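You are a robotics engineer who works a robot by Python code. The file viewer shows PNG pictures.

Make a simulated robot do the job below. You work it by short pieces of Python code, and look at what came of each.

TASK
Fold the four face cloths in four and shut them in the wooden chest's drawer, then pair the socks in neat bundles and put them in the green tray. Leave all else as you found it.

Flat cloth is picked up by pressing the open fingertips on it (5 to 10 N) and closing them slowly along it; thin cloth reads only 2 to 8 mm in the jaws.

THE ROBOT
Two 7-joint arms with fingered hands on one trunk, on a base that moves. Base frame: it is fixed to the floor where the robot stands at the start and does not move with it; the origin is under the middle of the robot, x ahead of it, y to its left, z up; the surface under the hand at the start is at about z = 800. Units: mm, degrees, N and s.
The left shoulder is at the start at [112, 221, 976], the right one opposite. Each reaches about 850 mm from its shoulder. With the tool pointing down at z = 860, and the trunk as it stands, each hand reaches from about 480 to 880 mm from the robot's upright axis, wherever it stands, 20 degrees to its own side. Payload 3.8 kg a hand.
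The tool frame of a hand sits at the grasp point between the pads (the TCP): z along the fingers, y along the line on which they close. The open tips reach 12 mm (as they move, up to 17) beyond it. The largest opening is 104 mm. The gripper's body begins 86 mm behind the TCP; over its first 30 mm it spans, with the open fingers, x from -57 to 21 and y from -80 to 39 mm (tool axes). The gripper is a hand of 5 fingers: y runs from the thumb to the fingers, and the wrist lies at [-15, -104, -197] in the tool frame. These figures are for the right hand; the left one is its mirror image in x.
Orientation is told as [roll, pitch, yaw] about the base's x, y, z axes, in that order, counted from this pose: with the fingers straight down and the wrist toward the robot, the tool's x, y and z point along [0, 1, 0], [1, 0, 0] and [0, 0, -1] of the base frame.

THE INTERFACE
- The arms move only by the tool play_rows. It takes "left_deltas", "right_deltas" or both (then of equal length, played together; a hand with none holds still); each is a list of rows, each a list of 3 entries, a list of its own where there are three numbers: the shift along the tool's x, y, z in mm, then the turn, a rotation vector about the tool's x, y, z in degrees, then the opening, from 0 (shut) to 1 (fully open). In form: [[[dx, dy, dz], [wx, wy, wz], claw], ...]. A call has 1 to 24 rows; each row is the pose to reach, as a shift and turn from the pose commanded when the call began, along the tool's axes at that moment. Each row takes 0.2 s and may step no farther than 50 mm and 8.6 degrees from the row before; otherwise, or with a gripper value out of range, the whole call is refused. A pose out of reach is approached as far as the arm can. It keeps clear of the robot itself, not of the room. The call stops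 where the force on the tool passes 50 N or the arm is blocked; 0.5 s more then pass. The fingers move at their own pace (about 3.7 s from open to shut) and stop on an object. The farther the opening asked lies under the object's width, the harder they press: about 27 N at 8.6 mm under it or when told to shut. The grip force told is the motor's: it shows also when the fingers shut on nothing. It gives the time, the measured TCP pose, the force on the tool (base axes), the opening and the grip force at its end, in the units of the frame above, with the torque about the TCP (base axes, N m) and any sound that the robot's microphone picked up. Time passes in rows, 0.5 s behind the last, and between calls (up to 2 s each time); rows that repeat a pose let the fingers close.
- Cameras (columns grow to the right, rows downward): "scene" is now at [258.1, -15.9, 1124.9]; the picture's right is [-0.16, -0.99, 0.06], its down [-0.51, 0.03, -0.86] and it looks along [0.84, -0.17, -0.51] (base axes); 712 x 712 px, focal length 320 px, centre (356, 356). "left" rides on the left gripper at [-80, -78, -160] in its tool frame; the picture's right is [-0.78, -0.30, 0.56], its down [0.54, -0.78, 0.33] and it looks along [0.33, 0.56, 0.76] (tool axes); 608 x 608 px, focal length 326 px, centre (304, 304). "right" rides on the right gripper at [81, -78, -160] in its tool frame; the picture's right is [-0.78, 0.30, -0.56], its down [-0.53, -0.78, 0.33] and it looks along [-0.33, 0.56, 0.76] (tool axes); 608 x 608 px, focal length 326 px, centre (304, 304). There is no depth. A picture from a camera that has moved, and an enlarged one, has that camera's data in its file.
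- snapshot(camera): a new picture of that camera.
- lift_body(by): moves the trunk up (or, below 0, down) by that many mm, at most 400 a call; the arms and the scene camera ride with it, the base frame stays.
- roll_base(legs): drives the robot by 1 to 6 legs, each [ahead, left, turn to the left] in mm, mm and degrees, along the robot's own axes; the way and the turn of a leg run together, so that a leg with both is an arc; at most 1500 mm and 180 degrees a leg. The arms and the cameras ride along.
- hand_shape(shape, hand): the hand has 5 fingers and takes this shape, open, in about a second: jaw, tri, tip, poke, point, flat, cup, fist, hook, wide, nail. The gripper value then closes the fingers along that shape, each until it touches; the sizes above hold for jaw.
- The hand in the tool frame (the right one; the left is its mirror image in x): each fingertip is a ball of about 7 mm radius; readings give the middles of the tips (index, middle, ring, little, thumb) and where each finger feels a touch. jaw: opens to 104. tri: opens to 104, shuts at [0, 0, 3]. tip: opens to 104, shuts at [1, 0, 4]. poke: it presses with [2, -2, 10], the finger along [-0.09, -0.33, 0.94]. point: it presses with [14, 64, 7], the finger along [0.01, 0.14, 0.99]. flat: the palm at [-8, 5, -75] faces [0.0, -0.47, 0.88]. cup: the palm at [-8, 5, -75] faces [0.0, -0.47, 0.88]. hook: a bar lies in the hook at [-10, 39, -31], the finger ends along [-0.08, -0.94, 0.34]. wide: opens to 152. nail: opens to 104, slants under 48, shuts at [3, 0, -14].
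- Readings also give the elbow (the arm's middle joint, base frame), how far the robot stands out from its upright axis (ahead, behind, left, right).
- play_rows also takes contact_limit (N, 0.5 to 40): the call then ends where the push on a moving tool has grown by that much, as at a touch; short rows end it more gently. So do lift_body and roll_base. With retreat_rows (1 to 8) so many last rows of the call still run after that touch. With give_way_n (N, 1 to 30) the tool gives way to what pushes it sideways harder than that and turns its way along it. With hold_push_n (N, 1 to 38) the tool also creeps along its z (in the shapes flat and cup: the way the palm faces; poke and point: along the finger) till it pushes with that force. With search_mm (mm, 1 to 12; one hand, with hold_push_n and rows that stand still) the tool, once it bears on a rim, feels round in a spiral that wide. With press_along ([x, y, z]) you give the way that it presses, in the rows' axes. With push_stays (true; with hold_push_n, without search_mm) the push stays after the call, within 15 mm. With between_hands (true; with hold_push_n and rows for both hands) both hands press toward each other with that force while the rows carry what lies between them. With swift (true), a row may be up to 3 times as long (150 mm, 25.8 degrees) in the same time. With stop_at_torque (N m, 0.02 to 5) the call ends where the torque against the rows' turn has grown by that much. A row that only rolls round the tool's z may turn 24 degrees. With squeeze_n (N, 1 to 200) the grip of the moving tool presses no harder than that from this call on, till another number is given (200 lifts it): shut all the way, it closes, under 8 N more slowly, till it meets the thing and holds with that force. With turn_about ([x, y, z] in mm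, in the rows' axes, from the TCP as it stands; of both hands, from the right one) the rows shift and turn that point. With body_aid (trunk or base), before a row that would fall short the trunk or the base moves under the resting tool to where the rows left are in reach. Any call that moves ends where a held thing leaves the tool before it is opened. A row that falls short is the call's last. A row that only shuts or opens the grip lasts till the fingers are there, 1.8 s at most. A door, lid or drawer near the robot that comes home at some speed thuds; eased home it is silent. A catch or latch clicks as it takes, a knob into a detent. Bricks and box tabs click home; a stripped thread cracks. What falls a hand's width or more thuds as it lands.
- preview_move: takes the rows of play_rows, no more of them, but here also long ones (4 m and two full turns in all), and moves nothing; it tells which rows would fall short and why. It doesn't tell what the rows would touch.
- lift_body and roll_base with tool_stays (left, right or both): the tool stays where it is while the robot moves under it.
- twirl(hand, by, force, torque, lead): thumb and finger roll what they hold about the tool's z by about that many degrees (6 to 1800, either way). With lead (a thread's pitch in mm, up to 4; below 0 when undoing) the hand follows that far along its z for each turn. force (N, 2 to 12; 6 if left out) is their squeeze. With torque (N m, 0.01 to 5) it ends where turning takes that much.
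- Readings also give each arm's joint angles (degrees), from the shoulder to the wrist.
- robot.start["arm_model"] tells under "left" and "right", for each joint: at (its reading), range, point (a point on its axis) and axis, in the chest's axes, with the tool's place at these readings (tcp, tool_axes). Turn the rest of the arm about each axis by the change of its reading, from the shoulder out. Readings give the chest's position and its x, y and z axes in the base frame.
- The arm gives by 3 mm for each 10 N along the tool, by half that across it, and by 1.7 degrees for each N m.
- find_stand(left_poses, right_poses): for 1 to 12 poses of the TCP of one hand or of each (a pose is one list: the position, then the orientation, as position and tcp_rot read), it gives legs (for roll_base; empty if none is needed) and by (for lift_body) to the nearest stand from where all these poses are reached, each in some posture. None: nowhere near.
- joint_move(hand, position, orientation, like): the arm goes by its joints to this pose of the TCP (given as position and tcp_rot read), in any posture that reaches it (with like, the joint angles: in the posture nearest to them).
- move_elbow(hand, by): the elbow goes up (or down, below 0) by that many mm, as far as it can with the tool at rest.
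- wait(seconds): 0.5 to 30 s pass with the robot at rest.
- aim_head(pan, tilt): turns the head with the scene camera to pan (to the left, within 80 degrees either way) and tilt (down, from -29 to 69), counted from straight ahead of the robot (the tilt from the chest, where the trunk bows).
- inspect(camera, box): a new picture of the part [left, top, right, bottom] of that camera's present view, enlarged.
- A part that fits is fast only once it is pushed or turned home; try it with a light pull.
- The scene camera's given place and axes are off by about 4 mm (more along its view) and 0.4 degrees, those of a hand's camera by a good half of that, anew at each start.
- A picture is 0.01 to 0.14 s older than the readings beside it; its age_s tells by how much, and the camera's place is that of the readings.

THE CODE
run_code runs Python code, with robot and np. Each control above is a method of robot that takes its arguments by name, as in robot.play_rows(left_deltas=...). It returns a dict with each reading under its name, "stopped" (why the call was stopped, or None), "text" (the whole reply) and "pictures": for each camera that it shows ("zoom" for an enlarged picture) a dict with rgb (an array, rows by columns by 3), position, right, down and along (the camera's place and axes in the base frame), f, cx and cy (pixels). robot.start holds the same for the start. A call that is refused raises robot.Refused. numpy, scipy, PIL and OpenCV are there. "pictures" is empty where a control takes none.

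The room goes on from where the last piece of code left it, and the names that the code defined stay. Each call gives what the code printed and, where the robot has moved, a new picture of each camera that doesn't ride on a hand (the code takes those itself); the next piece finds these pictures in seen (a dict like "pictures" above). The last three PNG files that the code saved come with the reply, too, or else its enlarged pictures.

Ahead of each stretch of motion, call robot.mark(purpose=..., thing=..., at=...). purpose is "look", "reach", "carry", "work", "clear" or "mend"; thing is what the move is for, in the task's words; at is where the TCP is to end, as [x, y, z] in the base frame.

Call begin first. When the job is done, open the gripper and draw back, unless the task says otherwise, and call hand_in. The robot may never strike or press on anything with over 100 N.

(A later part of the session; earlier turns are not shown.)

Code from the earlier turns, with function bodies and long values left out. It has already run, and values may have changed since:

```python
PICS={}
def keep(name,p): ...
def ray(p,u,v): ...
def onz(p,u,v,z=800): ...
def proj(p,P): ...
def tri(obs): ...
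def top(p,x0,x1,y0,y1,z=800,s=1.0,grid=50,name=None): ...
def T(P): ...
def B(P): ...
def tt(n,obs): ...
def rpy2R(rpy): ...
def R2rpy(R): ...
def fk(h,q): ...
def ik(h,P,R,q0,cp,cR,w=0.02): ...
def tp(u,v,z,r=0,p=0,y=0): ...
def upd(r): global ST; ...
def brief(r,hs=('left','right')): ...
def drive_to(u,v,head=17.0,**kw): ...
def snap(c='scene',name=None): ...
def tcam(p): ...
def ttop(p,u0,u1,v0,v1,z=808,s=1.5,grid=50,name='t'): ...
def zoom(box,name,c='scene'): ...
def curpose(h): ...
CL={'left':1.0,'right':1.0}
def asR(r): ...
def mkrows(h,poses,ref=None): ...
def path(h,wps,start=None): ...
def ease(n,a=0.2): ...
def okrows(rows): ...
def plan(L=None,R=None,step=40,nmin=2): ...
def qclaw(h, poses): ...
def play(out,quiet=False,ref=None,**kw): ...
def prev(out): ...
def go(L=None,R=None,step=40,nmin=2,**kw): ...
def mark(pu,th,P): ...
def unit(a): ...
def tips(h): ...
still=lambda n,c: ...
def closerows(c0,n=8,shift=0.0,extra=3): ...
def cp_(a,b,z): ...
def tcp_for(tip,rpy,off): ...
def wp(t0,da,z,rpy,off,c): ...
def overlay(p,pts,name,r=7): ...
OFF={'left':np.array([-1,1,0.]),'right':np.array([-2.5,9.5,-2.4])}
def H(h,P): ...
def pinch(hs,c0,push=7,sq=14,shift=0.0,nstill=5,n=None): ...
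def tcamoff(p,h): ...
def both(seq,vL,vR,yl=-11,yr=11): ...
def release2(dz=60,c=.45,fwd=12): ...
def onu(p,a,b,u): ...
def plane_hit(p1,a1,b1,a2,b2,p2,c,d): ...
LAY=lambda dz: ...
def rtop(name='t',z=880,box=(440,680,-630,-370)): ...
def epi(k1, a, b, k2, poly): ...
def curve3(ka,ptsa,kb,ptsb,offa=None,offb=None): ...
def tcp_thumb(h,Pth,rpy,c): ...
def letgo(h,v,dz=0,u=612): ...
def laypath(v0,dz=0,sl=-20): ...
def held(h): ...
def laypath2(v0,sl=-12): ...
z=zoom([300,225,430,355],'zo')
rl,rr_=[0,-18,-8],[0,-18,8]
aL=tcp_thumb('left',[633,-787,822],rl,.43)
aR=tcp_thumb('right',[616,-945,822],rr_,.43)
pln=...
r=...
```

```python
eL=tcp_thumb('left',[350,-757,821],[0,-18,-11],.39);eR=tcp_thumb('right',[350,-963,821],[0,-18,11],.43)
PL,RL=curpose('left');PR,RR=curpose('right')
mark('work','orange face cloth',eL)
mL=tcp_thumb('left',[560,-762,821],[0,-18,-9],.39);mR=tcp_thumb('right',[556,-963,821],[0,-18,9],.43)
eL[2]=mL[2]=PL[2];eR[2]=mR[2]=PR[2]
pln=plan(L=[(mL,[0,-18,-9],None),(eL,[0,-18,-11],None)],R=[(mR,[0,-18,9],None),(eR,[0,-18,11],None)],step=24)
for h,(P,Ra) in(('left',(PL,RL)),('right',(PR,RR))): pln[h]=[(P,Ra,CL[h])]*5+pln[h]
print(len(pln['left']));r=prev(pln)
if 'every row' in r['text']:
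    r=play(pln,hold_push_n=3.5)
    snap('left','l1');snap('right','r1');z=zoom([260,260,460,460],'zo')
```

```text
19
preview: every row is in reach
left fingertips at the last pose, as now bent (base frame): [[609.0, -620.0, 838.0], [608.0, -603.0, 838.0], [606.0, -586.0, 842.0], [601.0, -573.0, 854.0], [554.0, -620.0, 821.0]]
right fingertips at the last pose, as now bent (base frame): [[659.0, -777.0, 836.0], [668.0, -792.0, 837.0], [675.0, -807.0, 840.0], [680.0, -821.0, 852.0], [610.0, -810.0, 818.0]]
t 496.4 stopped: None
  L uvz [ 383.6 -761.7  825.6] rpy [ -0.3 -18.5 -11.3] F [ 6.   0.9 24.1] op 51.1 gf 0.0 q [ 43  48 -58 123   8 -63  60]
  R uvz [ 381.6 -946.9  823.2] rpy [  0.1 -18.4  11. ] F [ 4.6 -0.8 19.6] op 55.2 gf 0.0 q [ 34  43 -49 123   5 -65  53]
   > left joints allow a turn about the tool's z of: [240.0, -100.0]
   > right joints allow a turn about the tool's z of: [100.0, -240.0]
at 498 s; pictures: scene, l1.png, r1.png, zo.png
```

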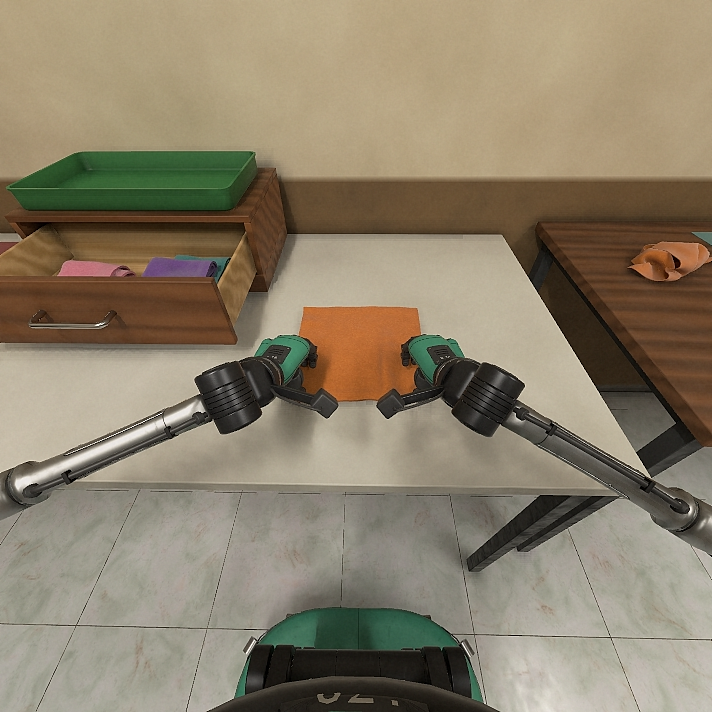

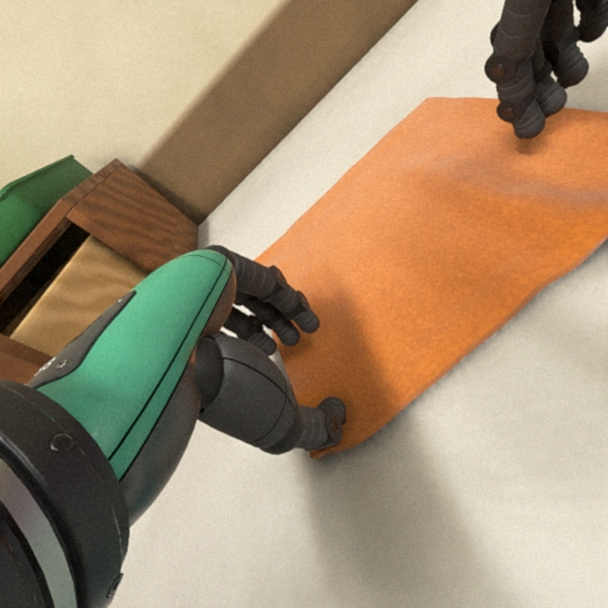

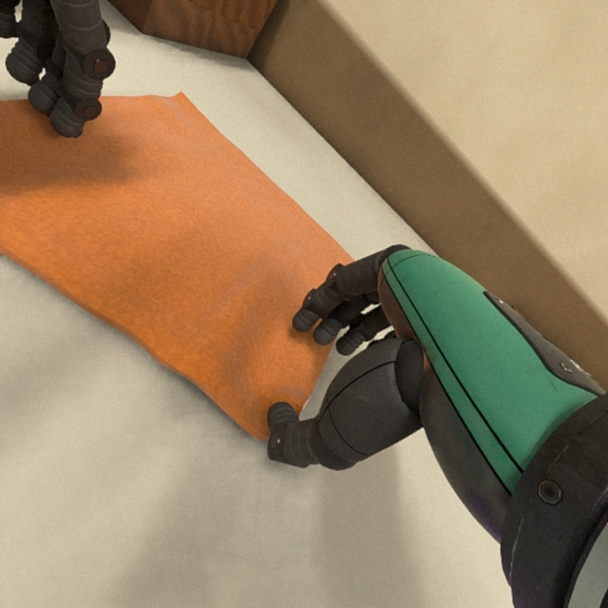

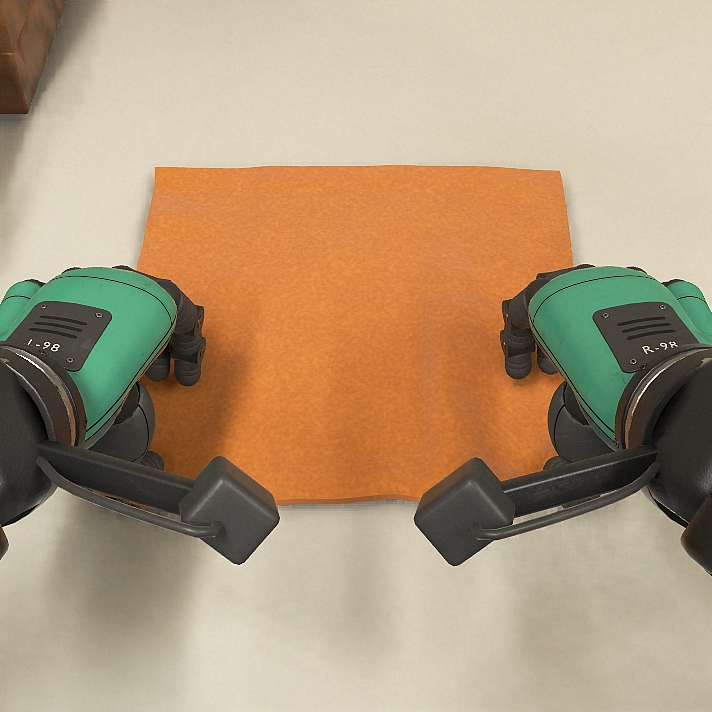

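```python
PL,RL=curpose('left');PR,RR=curpose('right')
mark('clear','orange face cloth',PL+[130,0,60])
r=go(L=[(PL+[0,0,22],None,.43),(PL+[60,0,55],[0,-10,-11],.43),(PL+[150,0,62],[0,-4,-11],.43)],R=[(PR+[0,0,22],None,.43),(PR+[60,0,55],[0,-10,11],.43),(PR+[150,0,62],[0,-4,11],.43)],step=36)
mark('reach','orange face cloth',PL+[62,0,62])
r=drive_to(-218,-860);brief(r)
snap('left','l1');snap('right','r1');z=zoom([260,260,460,420],'zo')
ttop(z,300,640,-1030,-690,z=807.5,s=2.5,grid=20,name='t1')
```

```text
t 499.9 stopped: None
  L uvz [ 532.6 -760.3  871. ] rpy [  0.2  -3.7 -11. ] F [0.1 0.4 0.4] op 41.2 gf 0.1 q [ 68  27 -55  82  37 -68  33]
  R uvz [ 531.  -946.2  873.2] rpy [ 0.2 -3.8 10.7] F [0.2 0.  0.1] op 46.2 gf 0.1 q [ 62  23 -47  83  32 -72  30]
   > left joints allow a turn about the tool's z of: [80.0, -90.0]
   > right joints allow a turn about the tool's z of: [90.0, -80.0]
base uv [-215.6 -863.8] 16.7
t 501.6 stopped: None
  L uvz [ 447.8 -770.6  870.2] rpy [  0.2  -3.6 -11.4] F [0.4 0.4 0.3] op 41.2 gf 0.0 q [ 68  27 -55  82  37 -68  33]
  R uvz [ 444.2 -956.7  872.1] rpy [ 0.2 -3.7 10.3] F [ 0.5 -0.3  0.1] op 46.2 gf 0.0 q [ 62  23 -47  83  32 -72  30]
at 502 s; pictures: scene, r1.png, zo.png, t1.png
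```

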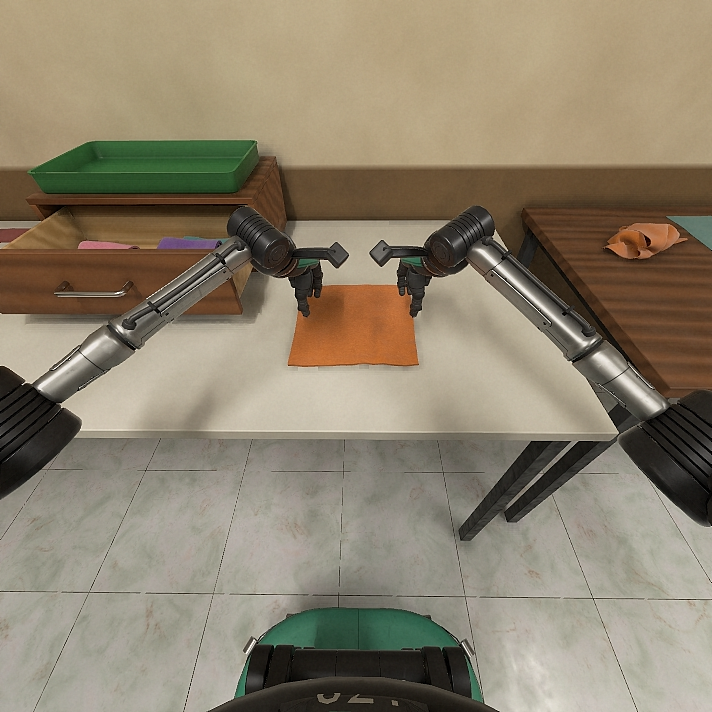

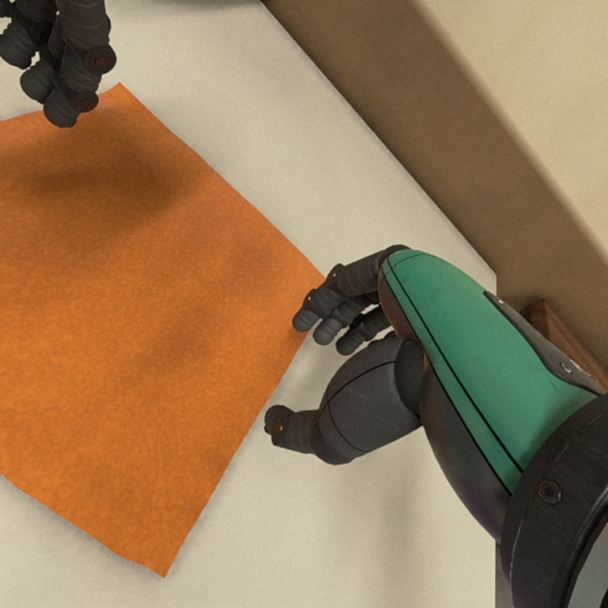

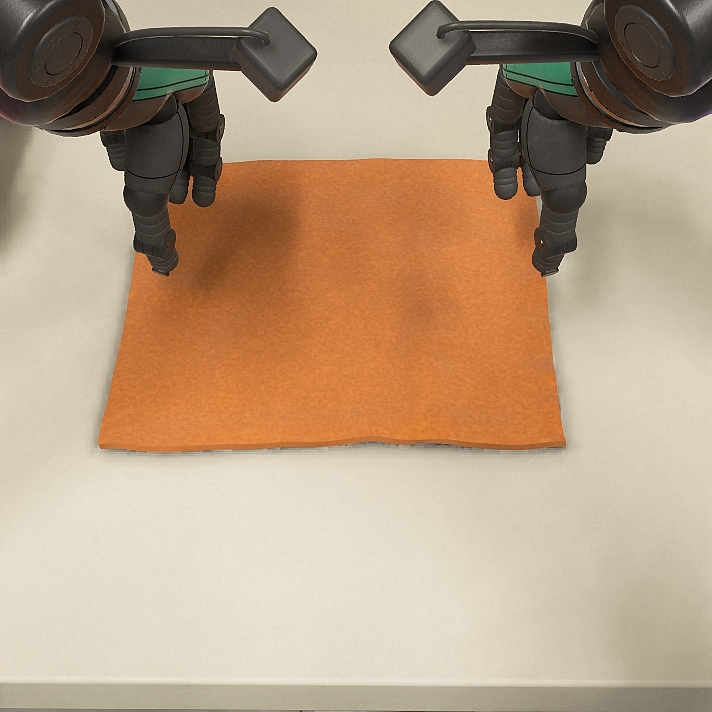

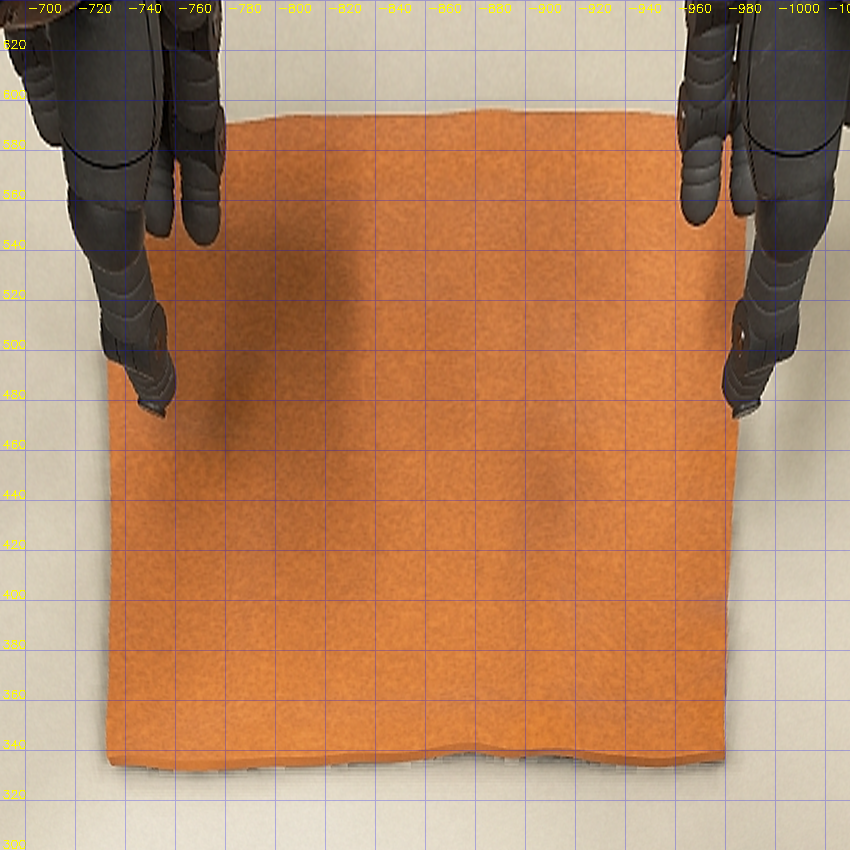

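```python
PL=H('left',[463,-765,825]);PR=H('right',[465,-953,825]);mark('reach','orange face cloth',PL)
pln=plan(L=[(PL+[0,0,14],[0,-2,-11],.43),(PL,[0,-2,-11],.43)],R=[(PR+[0,0,14],[0,-2,11],.43),(PR,[0,-2,11],.43)],step=25)
r=prev(pln)
if 'every row' in r['text']:
    play(pln)
    r=pinch(['left','right'],.43,push=7,sq=11)
    snap('left','l1');snap('right','r1')
```

```text
preview: every row is in reach
left fingertips at the last pose, as now bent (base frame): [[693.0, -599.0, 824.0], [691.0, -582.0, 824.0], [690.0, -565.0, 828.0], [689.0, -551.0, 840.0], [635.0, -599.0, 823.0]]
right fingertips at the last pose, as now bent (base frame): [[741.0, -748.0, 821.0], [750.0, -762.0, 821.0], [758.0, -777.0, 825.0], [766.0, -790.0, 837.0], [690.0, -781.0, 820.0]]
t 503.3 stopped: None
  L uvz [ 460.6 -764.4  826.6] rpy [ -0.1  -2.2 -10.9] F [0.3 0.3 0.3] op 41.2 gf 0.0 q [ 66  24 -56  74  37 -63  31]
  R uvz [ 462.1 -943.3  823.2] rpy [ 0.1 -2.1 11. ] F [-0.  -0.1  0.2] op 46.2 gf 0.0 q [ 62  18 -48  72  30 -66  27]
   > left joints allow a turn about the tool's z of: [70.0, -80.0]
   > right joints allow a turn about the tool's z of: [80.0, -60.0]
t 509.3 stopped: None
  L uvz [ 461.3 -764.7  816.6] rpy [ -0.2  -2.6 -11. ] F [ 0.6 -1.2  7.2] op 13.9 gf 11.2 q [ 65  24 -56  72  36 -61  30]
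  R uvz [ 462.8 -943.   814.9] rpy [ 0.2 -2.6 11.1] F [0.3 0.7 7.1] op 13.9 gf 10.6 q [ 62  18 -49  70  30 -64  27]
   > left_mean force: [0.78, 0.1, 5.75]
   > right_mean force: [0.26, 0.56, 5.86]
   > left joints allow a turn about the tool's z of: [60.0, -80.0]
   > right joints allow a turn about the tool's z of: [80.0, -60.0]
   left [[-5.8, 11.8, 2.9], [11.5, 13.9, 3.5], [27.7, 9.3, -0.1], [41.9, 11.2, -12.0], [-1.5, -6.6, 1.1]]
   right [[6.0, 10.8, 2.6], [-10.9, 12.8, 3.0], [-27.0, 8.8, 0.2], [-43.4, 10.9, -11.6], [0.4, -7.5, 0.7]]
at 509 s; pictures: scene, l1.png, r1.png
```

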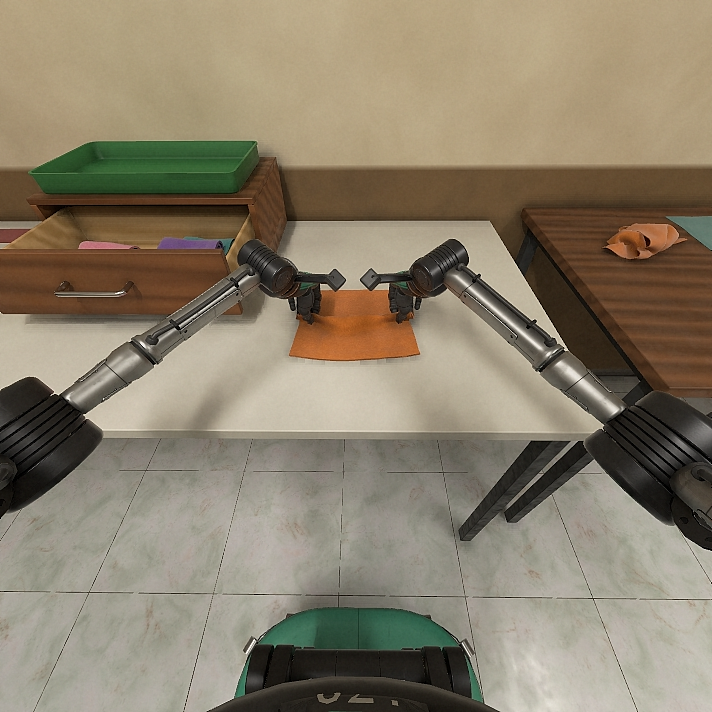

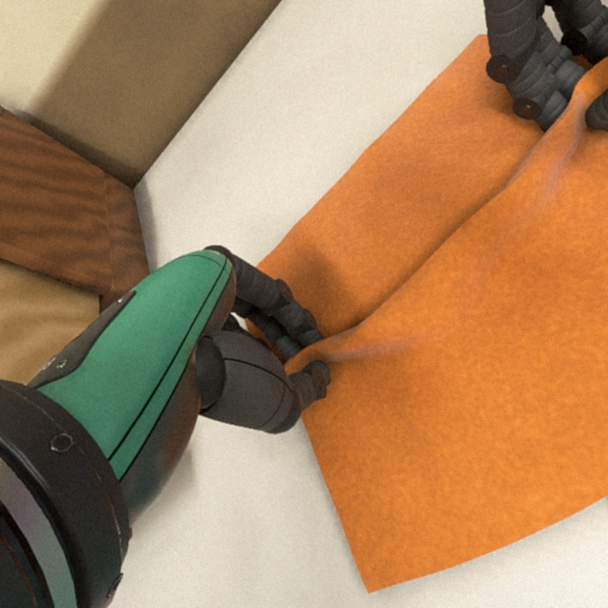

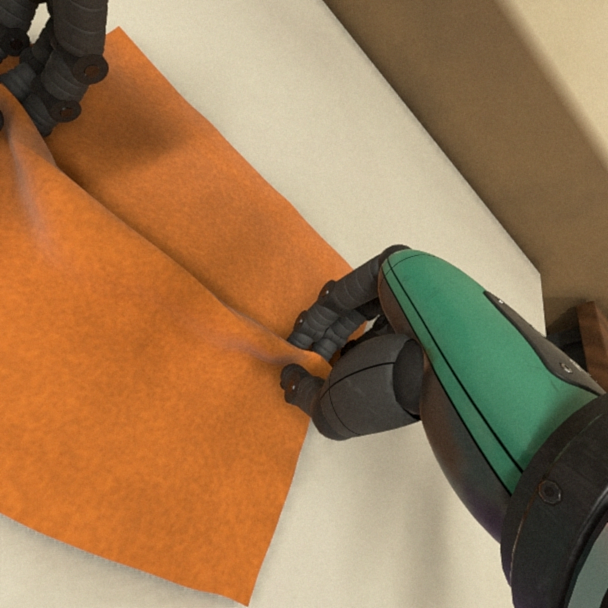

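```python
vL,vR=-763,-948.5
mark('work','orange face cloth',[385,vL,826])
L,R=both([(458,862,-2),(415,938,0),(255,952,3)],vL,vR)
pln=plan(L=L,R=R,step=34);r=prev(pln)
if 'every row' in r['text']:
    r=play(pln,squeeze_n=9);print(held('left'),held('right'))
    snap('left','l1');snap('scene','s1')
    if min(held('left'),held('right'))>16 and abs(T(r['left_wrist_force'])[1])<2.5:
        L,R=both([(175,948,6),(150,925,10),(165,900,10),(230,878,10),(312,848,10),(385,826,10)],vL,vR)
        pln=plan(L=L,R=R,step=30);r=prev(pln)
        if 'every row' in r['text']:
            r=play(pln)
            mark('clear','orange face cloth',[397,vL,886])
            r=release2()
            z=zoom([250,300,470,450],'z1')
            ttop(z,190,450,-1040,-680,z=812,s=2.5,grid=20,name='t1')
```

```text
preview: every row is in reach
left fingertips at the last pose, as now bent (base frame): [[480.0, -660.0, 945.0], [480.0, -643.0, 945.0], [473.0, -627.0, 948.0], [474.0, -612.0, 960.0], [460.0, -657.0, 948.0]]
right fingertips at the last pose, as now bent (base frame): [[526.0, -822.0, 943.0], [535.0, -836.0, 943.0], [539.0, -852.0, 946.0], [549.0, -865.0, 958.0], [512.0, -834.0, 946.0]]
t 512.5 stopped: None
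  L uvz [ 255.3 -763.   948.6] rpy [  0.3   3.5 -11.2] F [0.3 0.2 0.3] op 12.1 gf 9.0 q [ 64  42 -48 125  48 -98  50]
  R uvz [ 253.5 -948.   946.5] rpy [-0.2  3.5 10.9] F [-0.1 -0.1 -0.1] op 11.8 gf 8.9 q [  56   32  -41  124   39 -104   45]
   > left joints allow a turn about the tool's z of: [210.0, -140.0]
   > right joints allow a turn about the tool's z of: [140.0, -210.0]
18.1 19.1
preview: every row is in reach
left fingertips at the last pose, as now bent (base frame): [[601.0, -622.0, 821.0], [601.0, -605.0, 820.0], [595.0, -589.0, 824.0], [597.0, -574.0, 836.0], [583.0, -619.0, 826.0]]
right fingertips at the last pose, as now bent (base frame): [[649.0, -786.0, 819.0], [657.0, -799.0, 818.0], [662.0, -815.0, 822.0], [673.0, -827.0, 834.0], [636.0, -797.0, 824.0]]
t 517.6 stopped: None
  L uvz [ 384.4 -762.6  825.3] rpy [ -0.1  10.3 -10.7] F [ 0.1 -0.9  0.3] op 10.8 gf 9.2 q [ 65  29 -57  85  44 -78  34]
  R uvz [ 382.  -948.2  822.6] rpy [ 0.2  9.9 11.2] F [-0.   1.3  0. ] op 11.8 gf 8.9 q [ 66  27 -58  85  43 -78  36]
   > left joints allow a turn about the tool's z of: [90.0, -100.0]
   > right joints allow a turn about the tool's z of: [100.0, -90.0]
t 519.7 stopped: None
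  L uvz [ 396.3 -762.7  885.4] rpy [  0.   10.2 -10.7] F [0.2 0.4 0.2] op 45.3 gf 0.2 q [ 71  27 -54  84  47 -84  32]
  R uvz [ 394.5 -948.   883.2] rpy [ 0.2  9.8 11.2] F [ 0.1  0.1 -0.2] op 45.3 gf 0.1 q [ 71  26 -55  84  46 -84  33]
   > left joints allow a turn about the tool's z of: [80.0, -100.0]
   > right joints allow a turn about the tool's z of: [90.0, -80.0]
at 520 s; pictures: scene, s1.png, z1.png, t1.png
```

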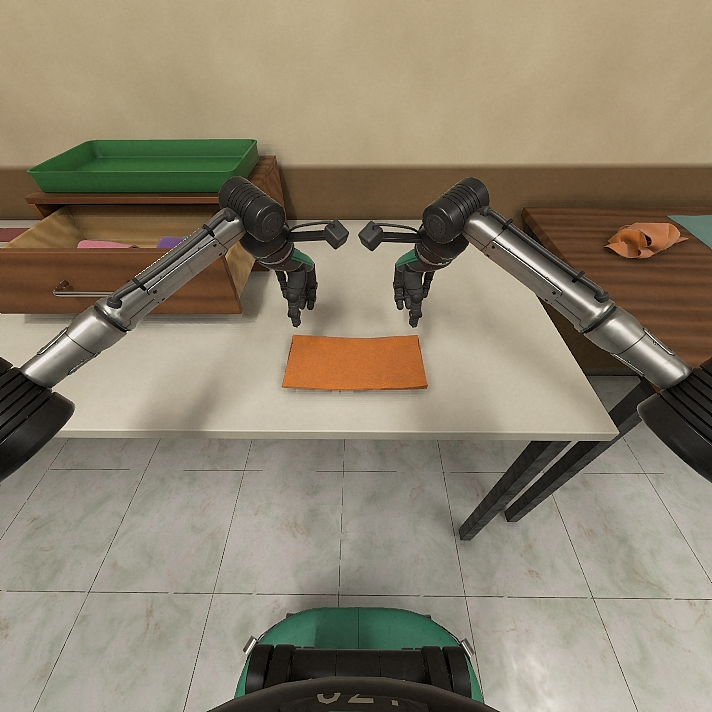

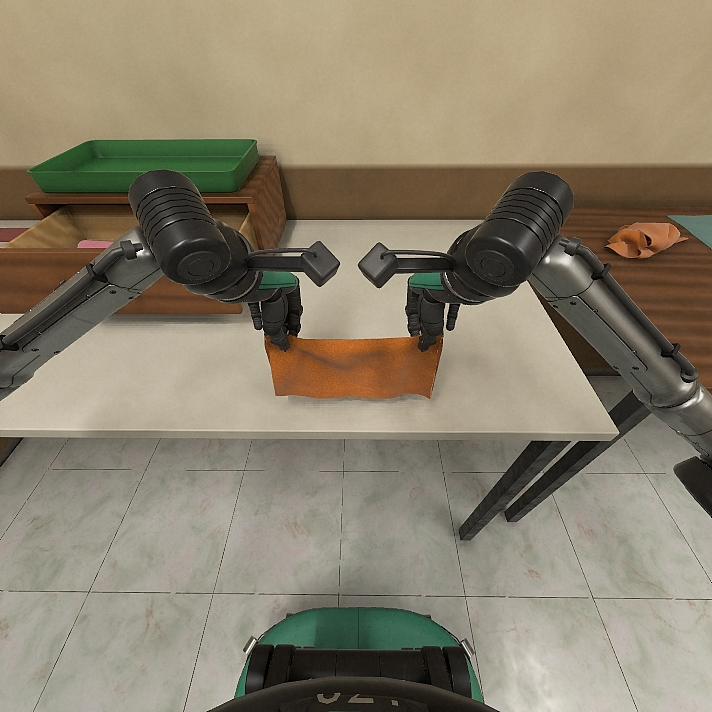

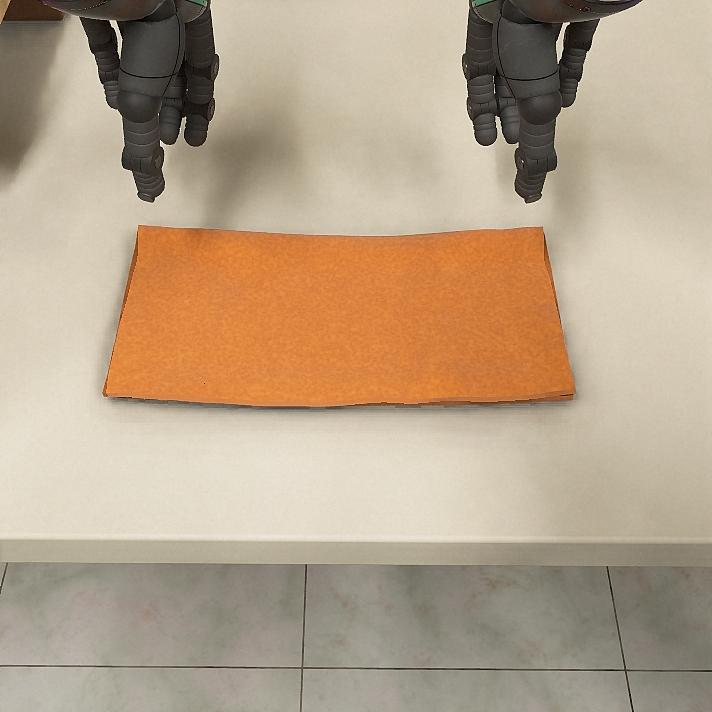

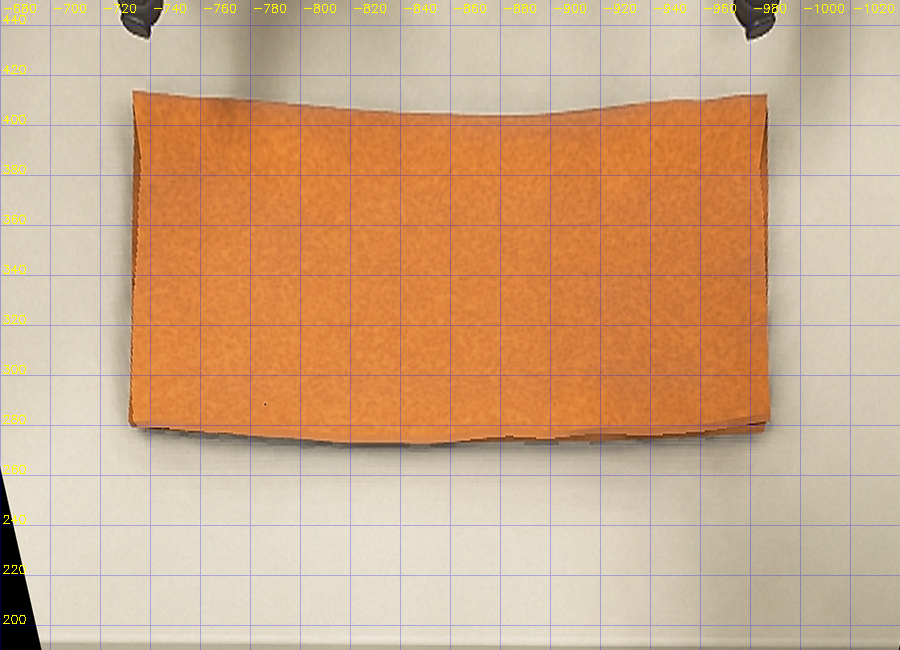

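```python
Pp=H('left',[338,-857.5,832]);mark('reach','orange face cloth',Pp)
pln=plan(L=[([360,-798,890],[0,3,-50],.58),(Pp+[0,6,32],[0,-2,-87],.58),(Pp+[0,0,10],[0,-2,-90],.58),(Pp,[0,-2,-90],.58)],R=[([360,-1035,920],[0,0,11],.43),([320,-1095,935],[0,-8,11],.43)])
r=prev(pln)
if 'every row' in r['text']:
    play(pln)
    r=pinch(['left'],.58,push=8,sq=11)
    z=zoom([250,300,470,450],'z0')
    if held('left')>20:
        Pe=H('left',[295,-638,1068]);mark('carry','orange face cloth',Pe)
        pln=plan(L=[(H('left',[336,-858,870]),[0,-2,-90],0),(H('left',[329,-835,965]),[0,-2,-75],0),(H('left',[310,-728,1038]),[0,-2,-33],0),(Pe,[0,-2,0],0)],step=34)
        r=prev(pln)
        if 'every row' in r['text']:
            r=play(pln,squeeze_n=9);print(r['left_fingertips'])
            mark('carry','orange face cloth',[394,-275,1066])
            r=drive_to(-117,-502);brief(r)
            snap('left','l1');z=zoom([100,200,300,400],'z1')
```

```text
preview: every row is in reach
left fingertips at the last pose, as now bent (base frame): [[575.0, -752.0, 829.0], [591.0, -747.0, 829.0], [608.0, -743.0, 834.0], [622.0, -740.0, 846.0], [563.0, -692.0, 828.0]]
right fingertips at the last pose, as now bent (base frame): [[650.0, -933.0, 936.0], [658.0, -948.0, 936.0], [665.0, -964.0, 940.0], [672.0, -977.0, 953.0], [598.0, -967.0, 929.0]]
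t 523.7 stopped: None
  L uvz [ 336.3 -857.3  832.3] rpy [  0.1  -2.1 -89.9] F [0.3 0.2 0.3] op 59.2 gf 0.0 q [ 65  21 -53  74  83 -75 -52]
  R uvz [  319.4 -1094.9   935.5] rpy [ 0.  -7.6 11. ] F [ 0.3  0.  -0.1] op 45.6 gf 0.2 q [ 52  66 -40 121  52 -67  37]
   > left joints allow a turn about the tool's z of: [50.0, -140.0]
   > right joints allow a turn about the tool's z of: [130.0, -200.0]
t 528.9 stopped: None
  L uvz [ 336.1 -858.9  819.5] rpy [  0.3  -2.5 -90. ] F [-0.1 -1.3  7.6] op 19.5 gf 10.6 q [ 64  21 -53  73  83 -74 -54]
   > left_mean force: [0.2, -0.22, 6.26]
   > right_mean force: [0.17, 0.15, -0.01]
   > left joints allow a turn about the tool's z of: [50.0, -200.0]
   left [[-5.3, 16.4, 3.3], [11.5, 16.4, 3.0], [28.3, 13.2, 1.0], [41.9, 13.8, -12.0], [-1.0, -9.5, 1.0]]
preview: every row is in reach
left fingertips at the last pose, as now bent (base frame): [[485.0, -523.0, 1062.0], [482.0, -508.0, 1062.0], [473.0, -493.0, 1064.0], [469.0, -479.0, 1077.0], [460.0, -527.0, 1063.0]]
t 533.4 stopped: None
  L uvz [ 294.9 -637.4 1064.8] rpy [ 0.4 -1.8 -0.1] F [ 0.2  0.4 -0.1] op 9.6 gf 9.0 q [ 75  56 -38 119  60 -99  45]
   > left joints allow a turn about the tool's z of: [180.0, -140.0]
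[[-5.9, 10.5, 2.7], [11.0, 13.3, 3.6], [27.2, 6.9, -0.3], [42.5, 8.6, -12.4], [2.7, -8.8, 1.4]]
base uv [-118.9 -500.6] 17.1
t 536.1 stopped: None
  L uvz [ 392.3 -277.3 1065.5] rpy [ 0.5 -1.8 -0.1] F [0.2 0.1 0. ] op 9.6 gf 8.9 q [ 75  56 -38 119  60 -99  45]
  R uvz [ 417.  -734.2  935.5] rpy [ 0.  -7.7 11.1] F [ 0.  -0.2  0.1] op 45.6 gf 0.0 q [ 52  66 -40 121  52 -67  37]
at 537 s; pictures: scene, z0.png, l1.png, z1.png
```

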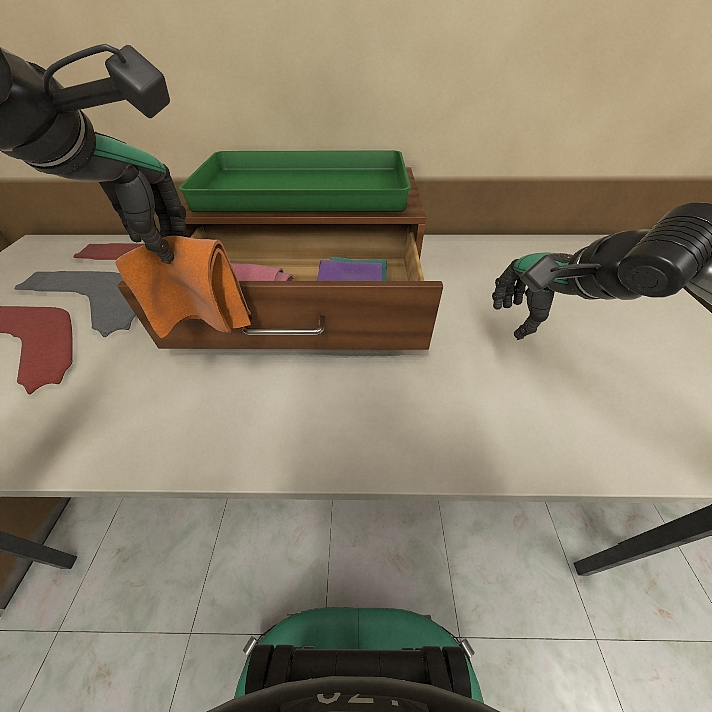

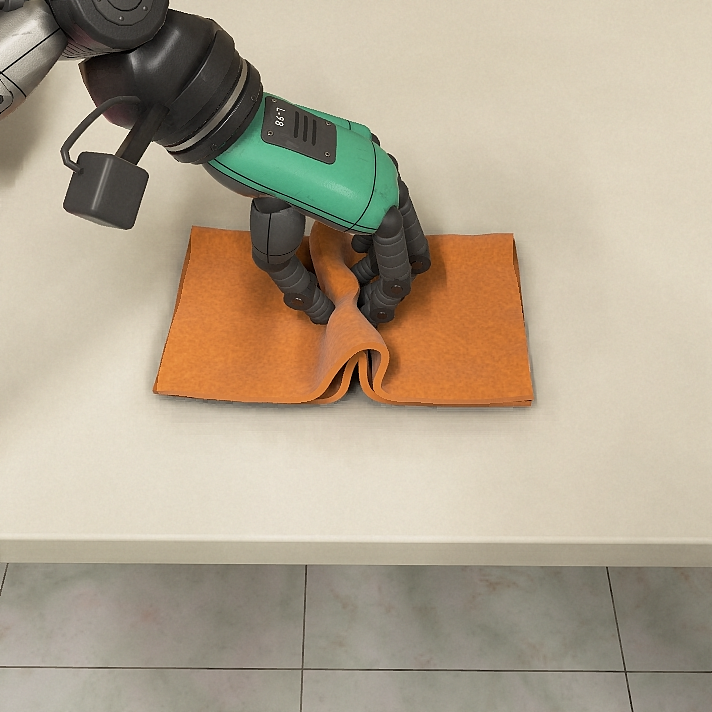

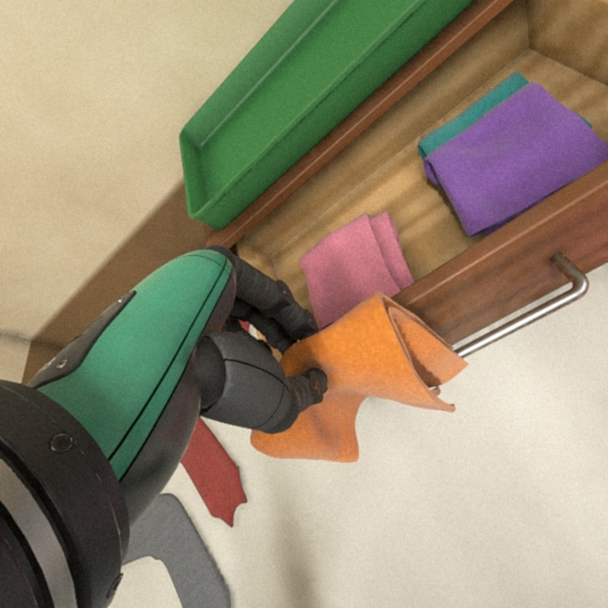

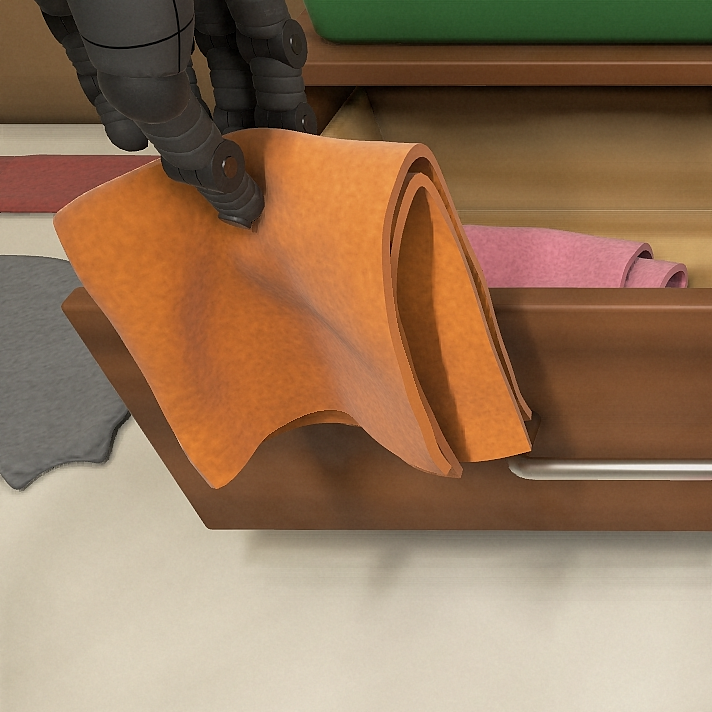

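```python
W=laypath2(-278,-10);mark('carry','orange face cloth',W[-1][0])
pln=plan(L=W,step=24);r=prev(pln)
if 'every row' in r['text']:
    r=play(pln)
    snap('left','l1');zoom([230,230,580,590],'lz','left')
    ttop(tcamoff(PICS['l1'],'left'),430,700,-460,-160,z=890,s=2.5,grid=20,name='t1')
```

```text
preview: every row is in reach
left fingertips at the last pose, as now bent (base frame): [[669.0, -100.0, 914.0], [666.0, -83.0, 914.0], [655.0, -70.0, 916.0], [650.0, -56.0, 929.0], [648.0, -97.0, 911.0]]
t 541.3 stopped: None
  L uvz [ 598.7 -285.7  915.5] rpy [ -0.1 -12.8  -0.1] F [-0.4  0.5  0.8] op 6.8 gf 9.2 q [ 70  36 -52  79  36 -61  35]
   > left joints allow a turn about the tool's z of: [70.0, -90.0]
at 541 s; pictures: scene, l1.png, lz.png, t1.png
```

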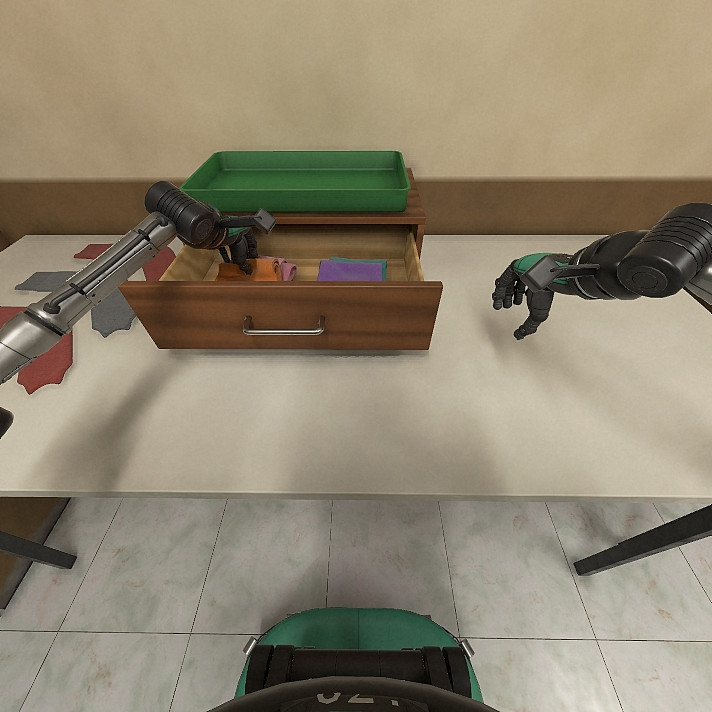

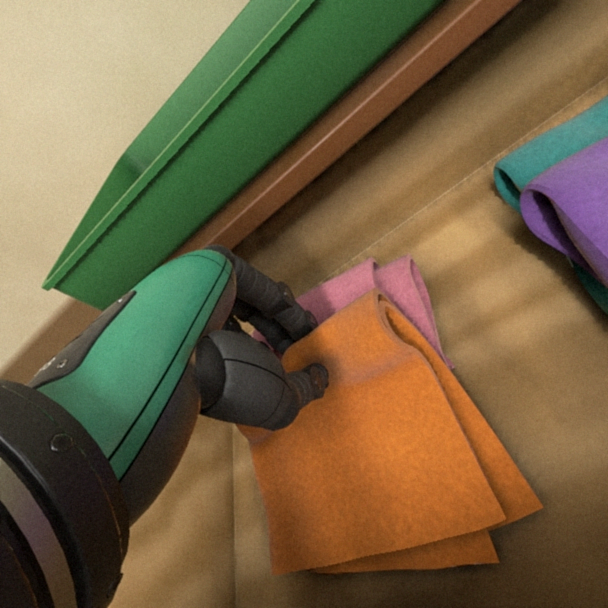

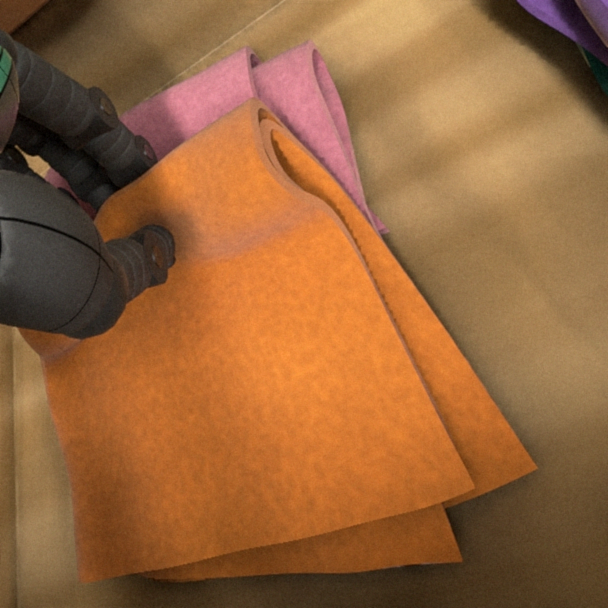

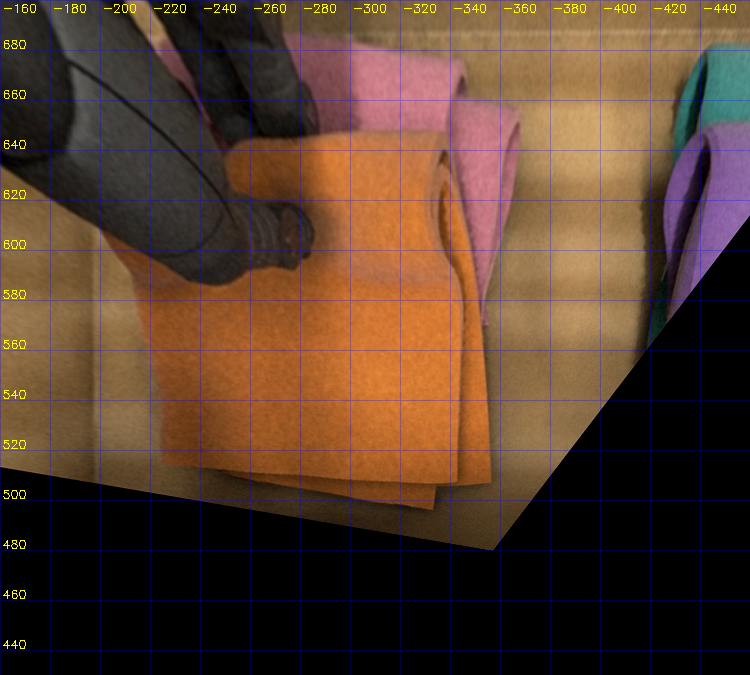

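```python
mark('clear','orange face cloth',H('left',[536,-288,1065]))
r=letgo('left',-288,dz=16,u=602)
snap('left','l1');z=zoom([190,210,440,320],'z1')
ttop(tcamoff(PICS['l1'],'left'),430,720,-620,-160,z=888,s=2,grid=20,name='t1')
```

```text
t 544.7 stopped: None
  L uvz [ 535.7 -287.3 1063.8] rpy [  0.  -15.2   0.3] F [0.3 0.4 0.1] op 40.3 gf 0.0 q [ 78  43 -45  97  42 -80  38]
   > left joints allow a turn about the tool's z of: [110.0, -120.0]
at 545 s; pictures: scene, l1.png, z1.png, t1.png
```

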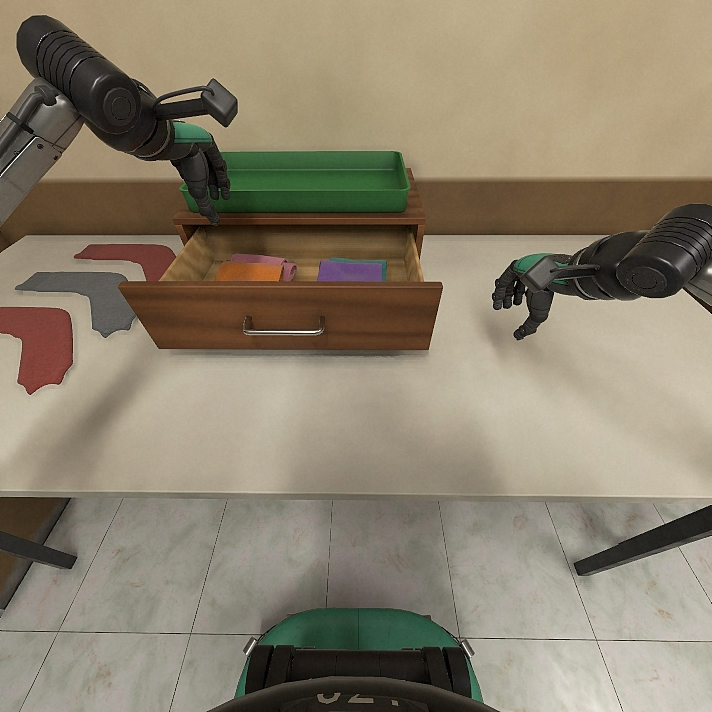

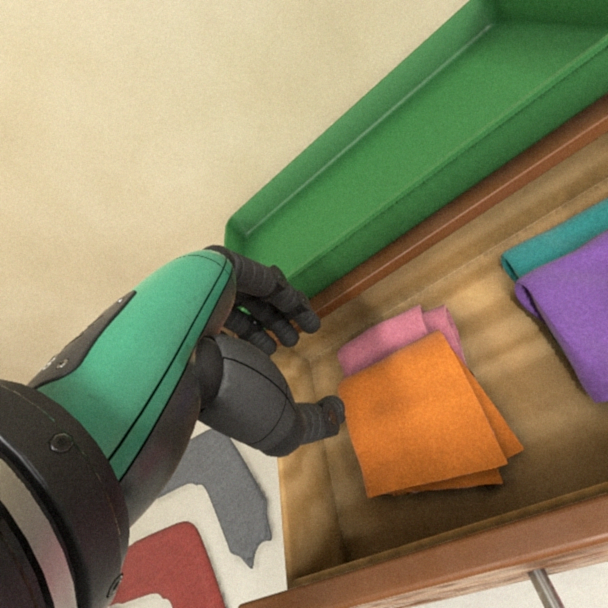

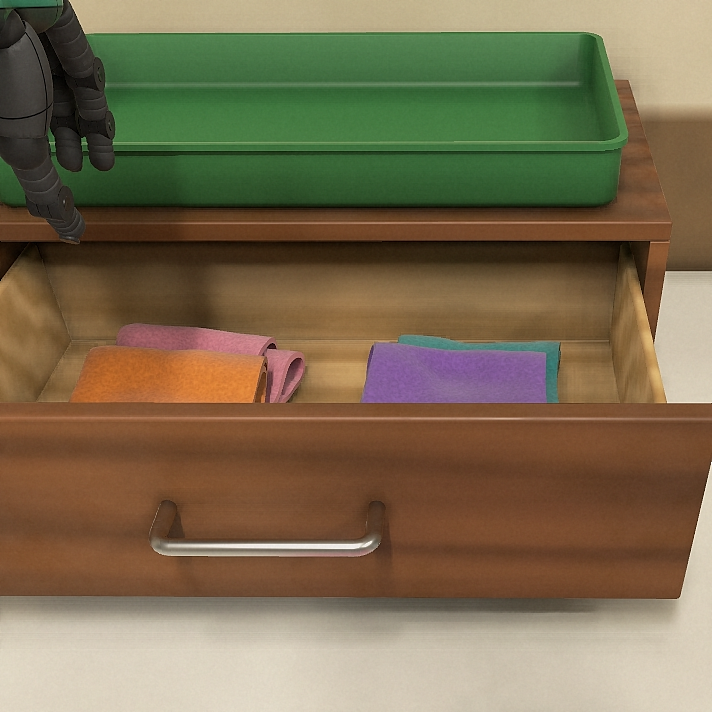

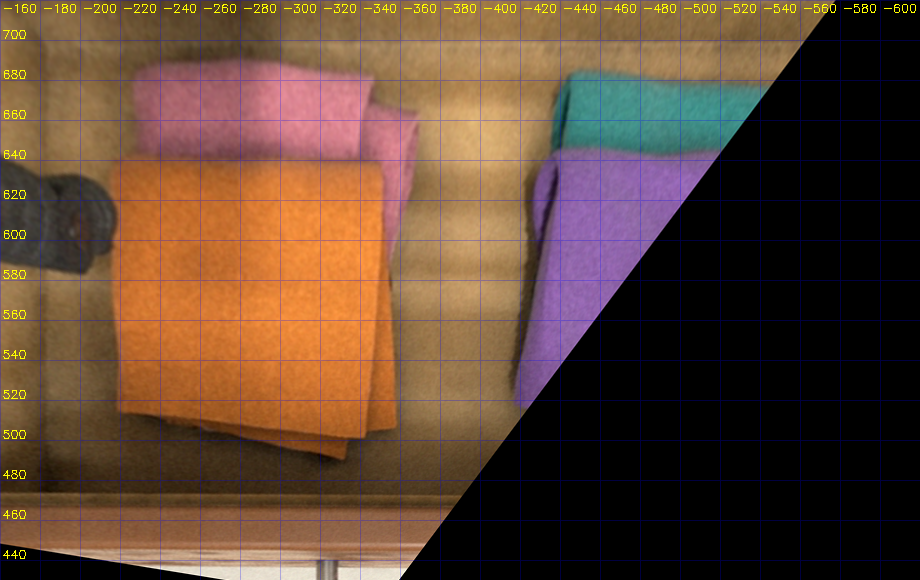

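```python
rp=[0,-45,0]
mark('reach','wooden chest drawer',H('left',[408,-387,958]))
pln=plan(L=[(H('left',[440,-335,1050]),[0,-25,0],0),(H('left',[392,-378,1000]),[0,-38,0],0),(H('left',[394,-387,963]),rp,0),(H('left',[410,-387,958]),rp,0)],step=34)
pln['left']=[(P,R,0) for P,R,c in pln['left']]
r=prev(pln)
if 'every row' in r['text']:
    r=play(pln,squeeze_n=20);print(T(r['left_elbow']),tips('left'))
    pl2=plan(L=[(H('left',[598,-387,958]),rp,0)],step=18);r=prev(pl2)
    if 'every row' in r['text']:
        mark('work','wooden chest drawer',H('left',[625,-387,958]))
        r=play(pl2)
        snap('left','l1')
```

```text
preview: every row is in reach
left fingertips at the last pose, as now bent (base frame): [[526.0, -249.0, 974.0], [521.0, -232.0, 975.0], [515.0, -216.0, 978.0], [504.0, -205.0, 988.0], [486.0, -254.0, 936.0]]
t 547.2 stopped: None
  L uvz [ 407.9 -385.7  957.5] rpy [  0.  -44.8  -0.1] F [ 0.3  0.5 -0.1] op 0.0 gf 2.2 q [ 50  52 -63 135 -19 -75  78]
   > left joints allow a turn about the tool's z of: [310.0, -100.0]
[ 77.3 -65.3 986.1] [[ 412.3 -391.7  956.9]
 [ 412.6 -374.3  955.9]
 [ 410.3 -357.9  960.7]
 [ 404.  -342.6  970.6]
 [ 405.8 -384.4  950.7]]
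preview: every row is in reach
left fingertips at the last pose, as now bent (base frame): [[690.0, -199.0, 958.0], [685.0, -183.0, 958.0], [679.0, -167.0, 962.0], [668.0, -156.0, 972.0], [681.0, -194.0, 952.0]]
t 550.3 stopped: None
  L uvz [ 591.5 -387.5  960.5] rpy [  0.  -45.1   0.1] F [-13.7   1.1  -1.1] op 0.0 gf 2.9 q [ 64  34 -61  95 -12 -53  74]
   > left_touch: [[-3.4, 0.2, 6.3], [12.0, 17.4, -1.8], [28.9, 20.4, -6.5], -, -]
   > left joints allow a turn about the tool's z of: [60.0, -160.0]
at 550 s; pictures: scene, l1.png
```

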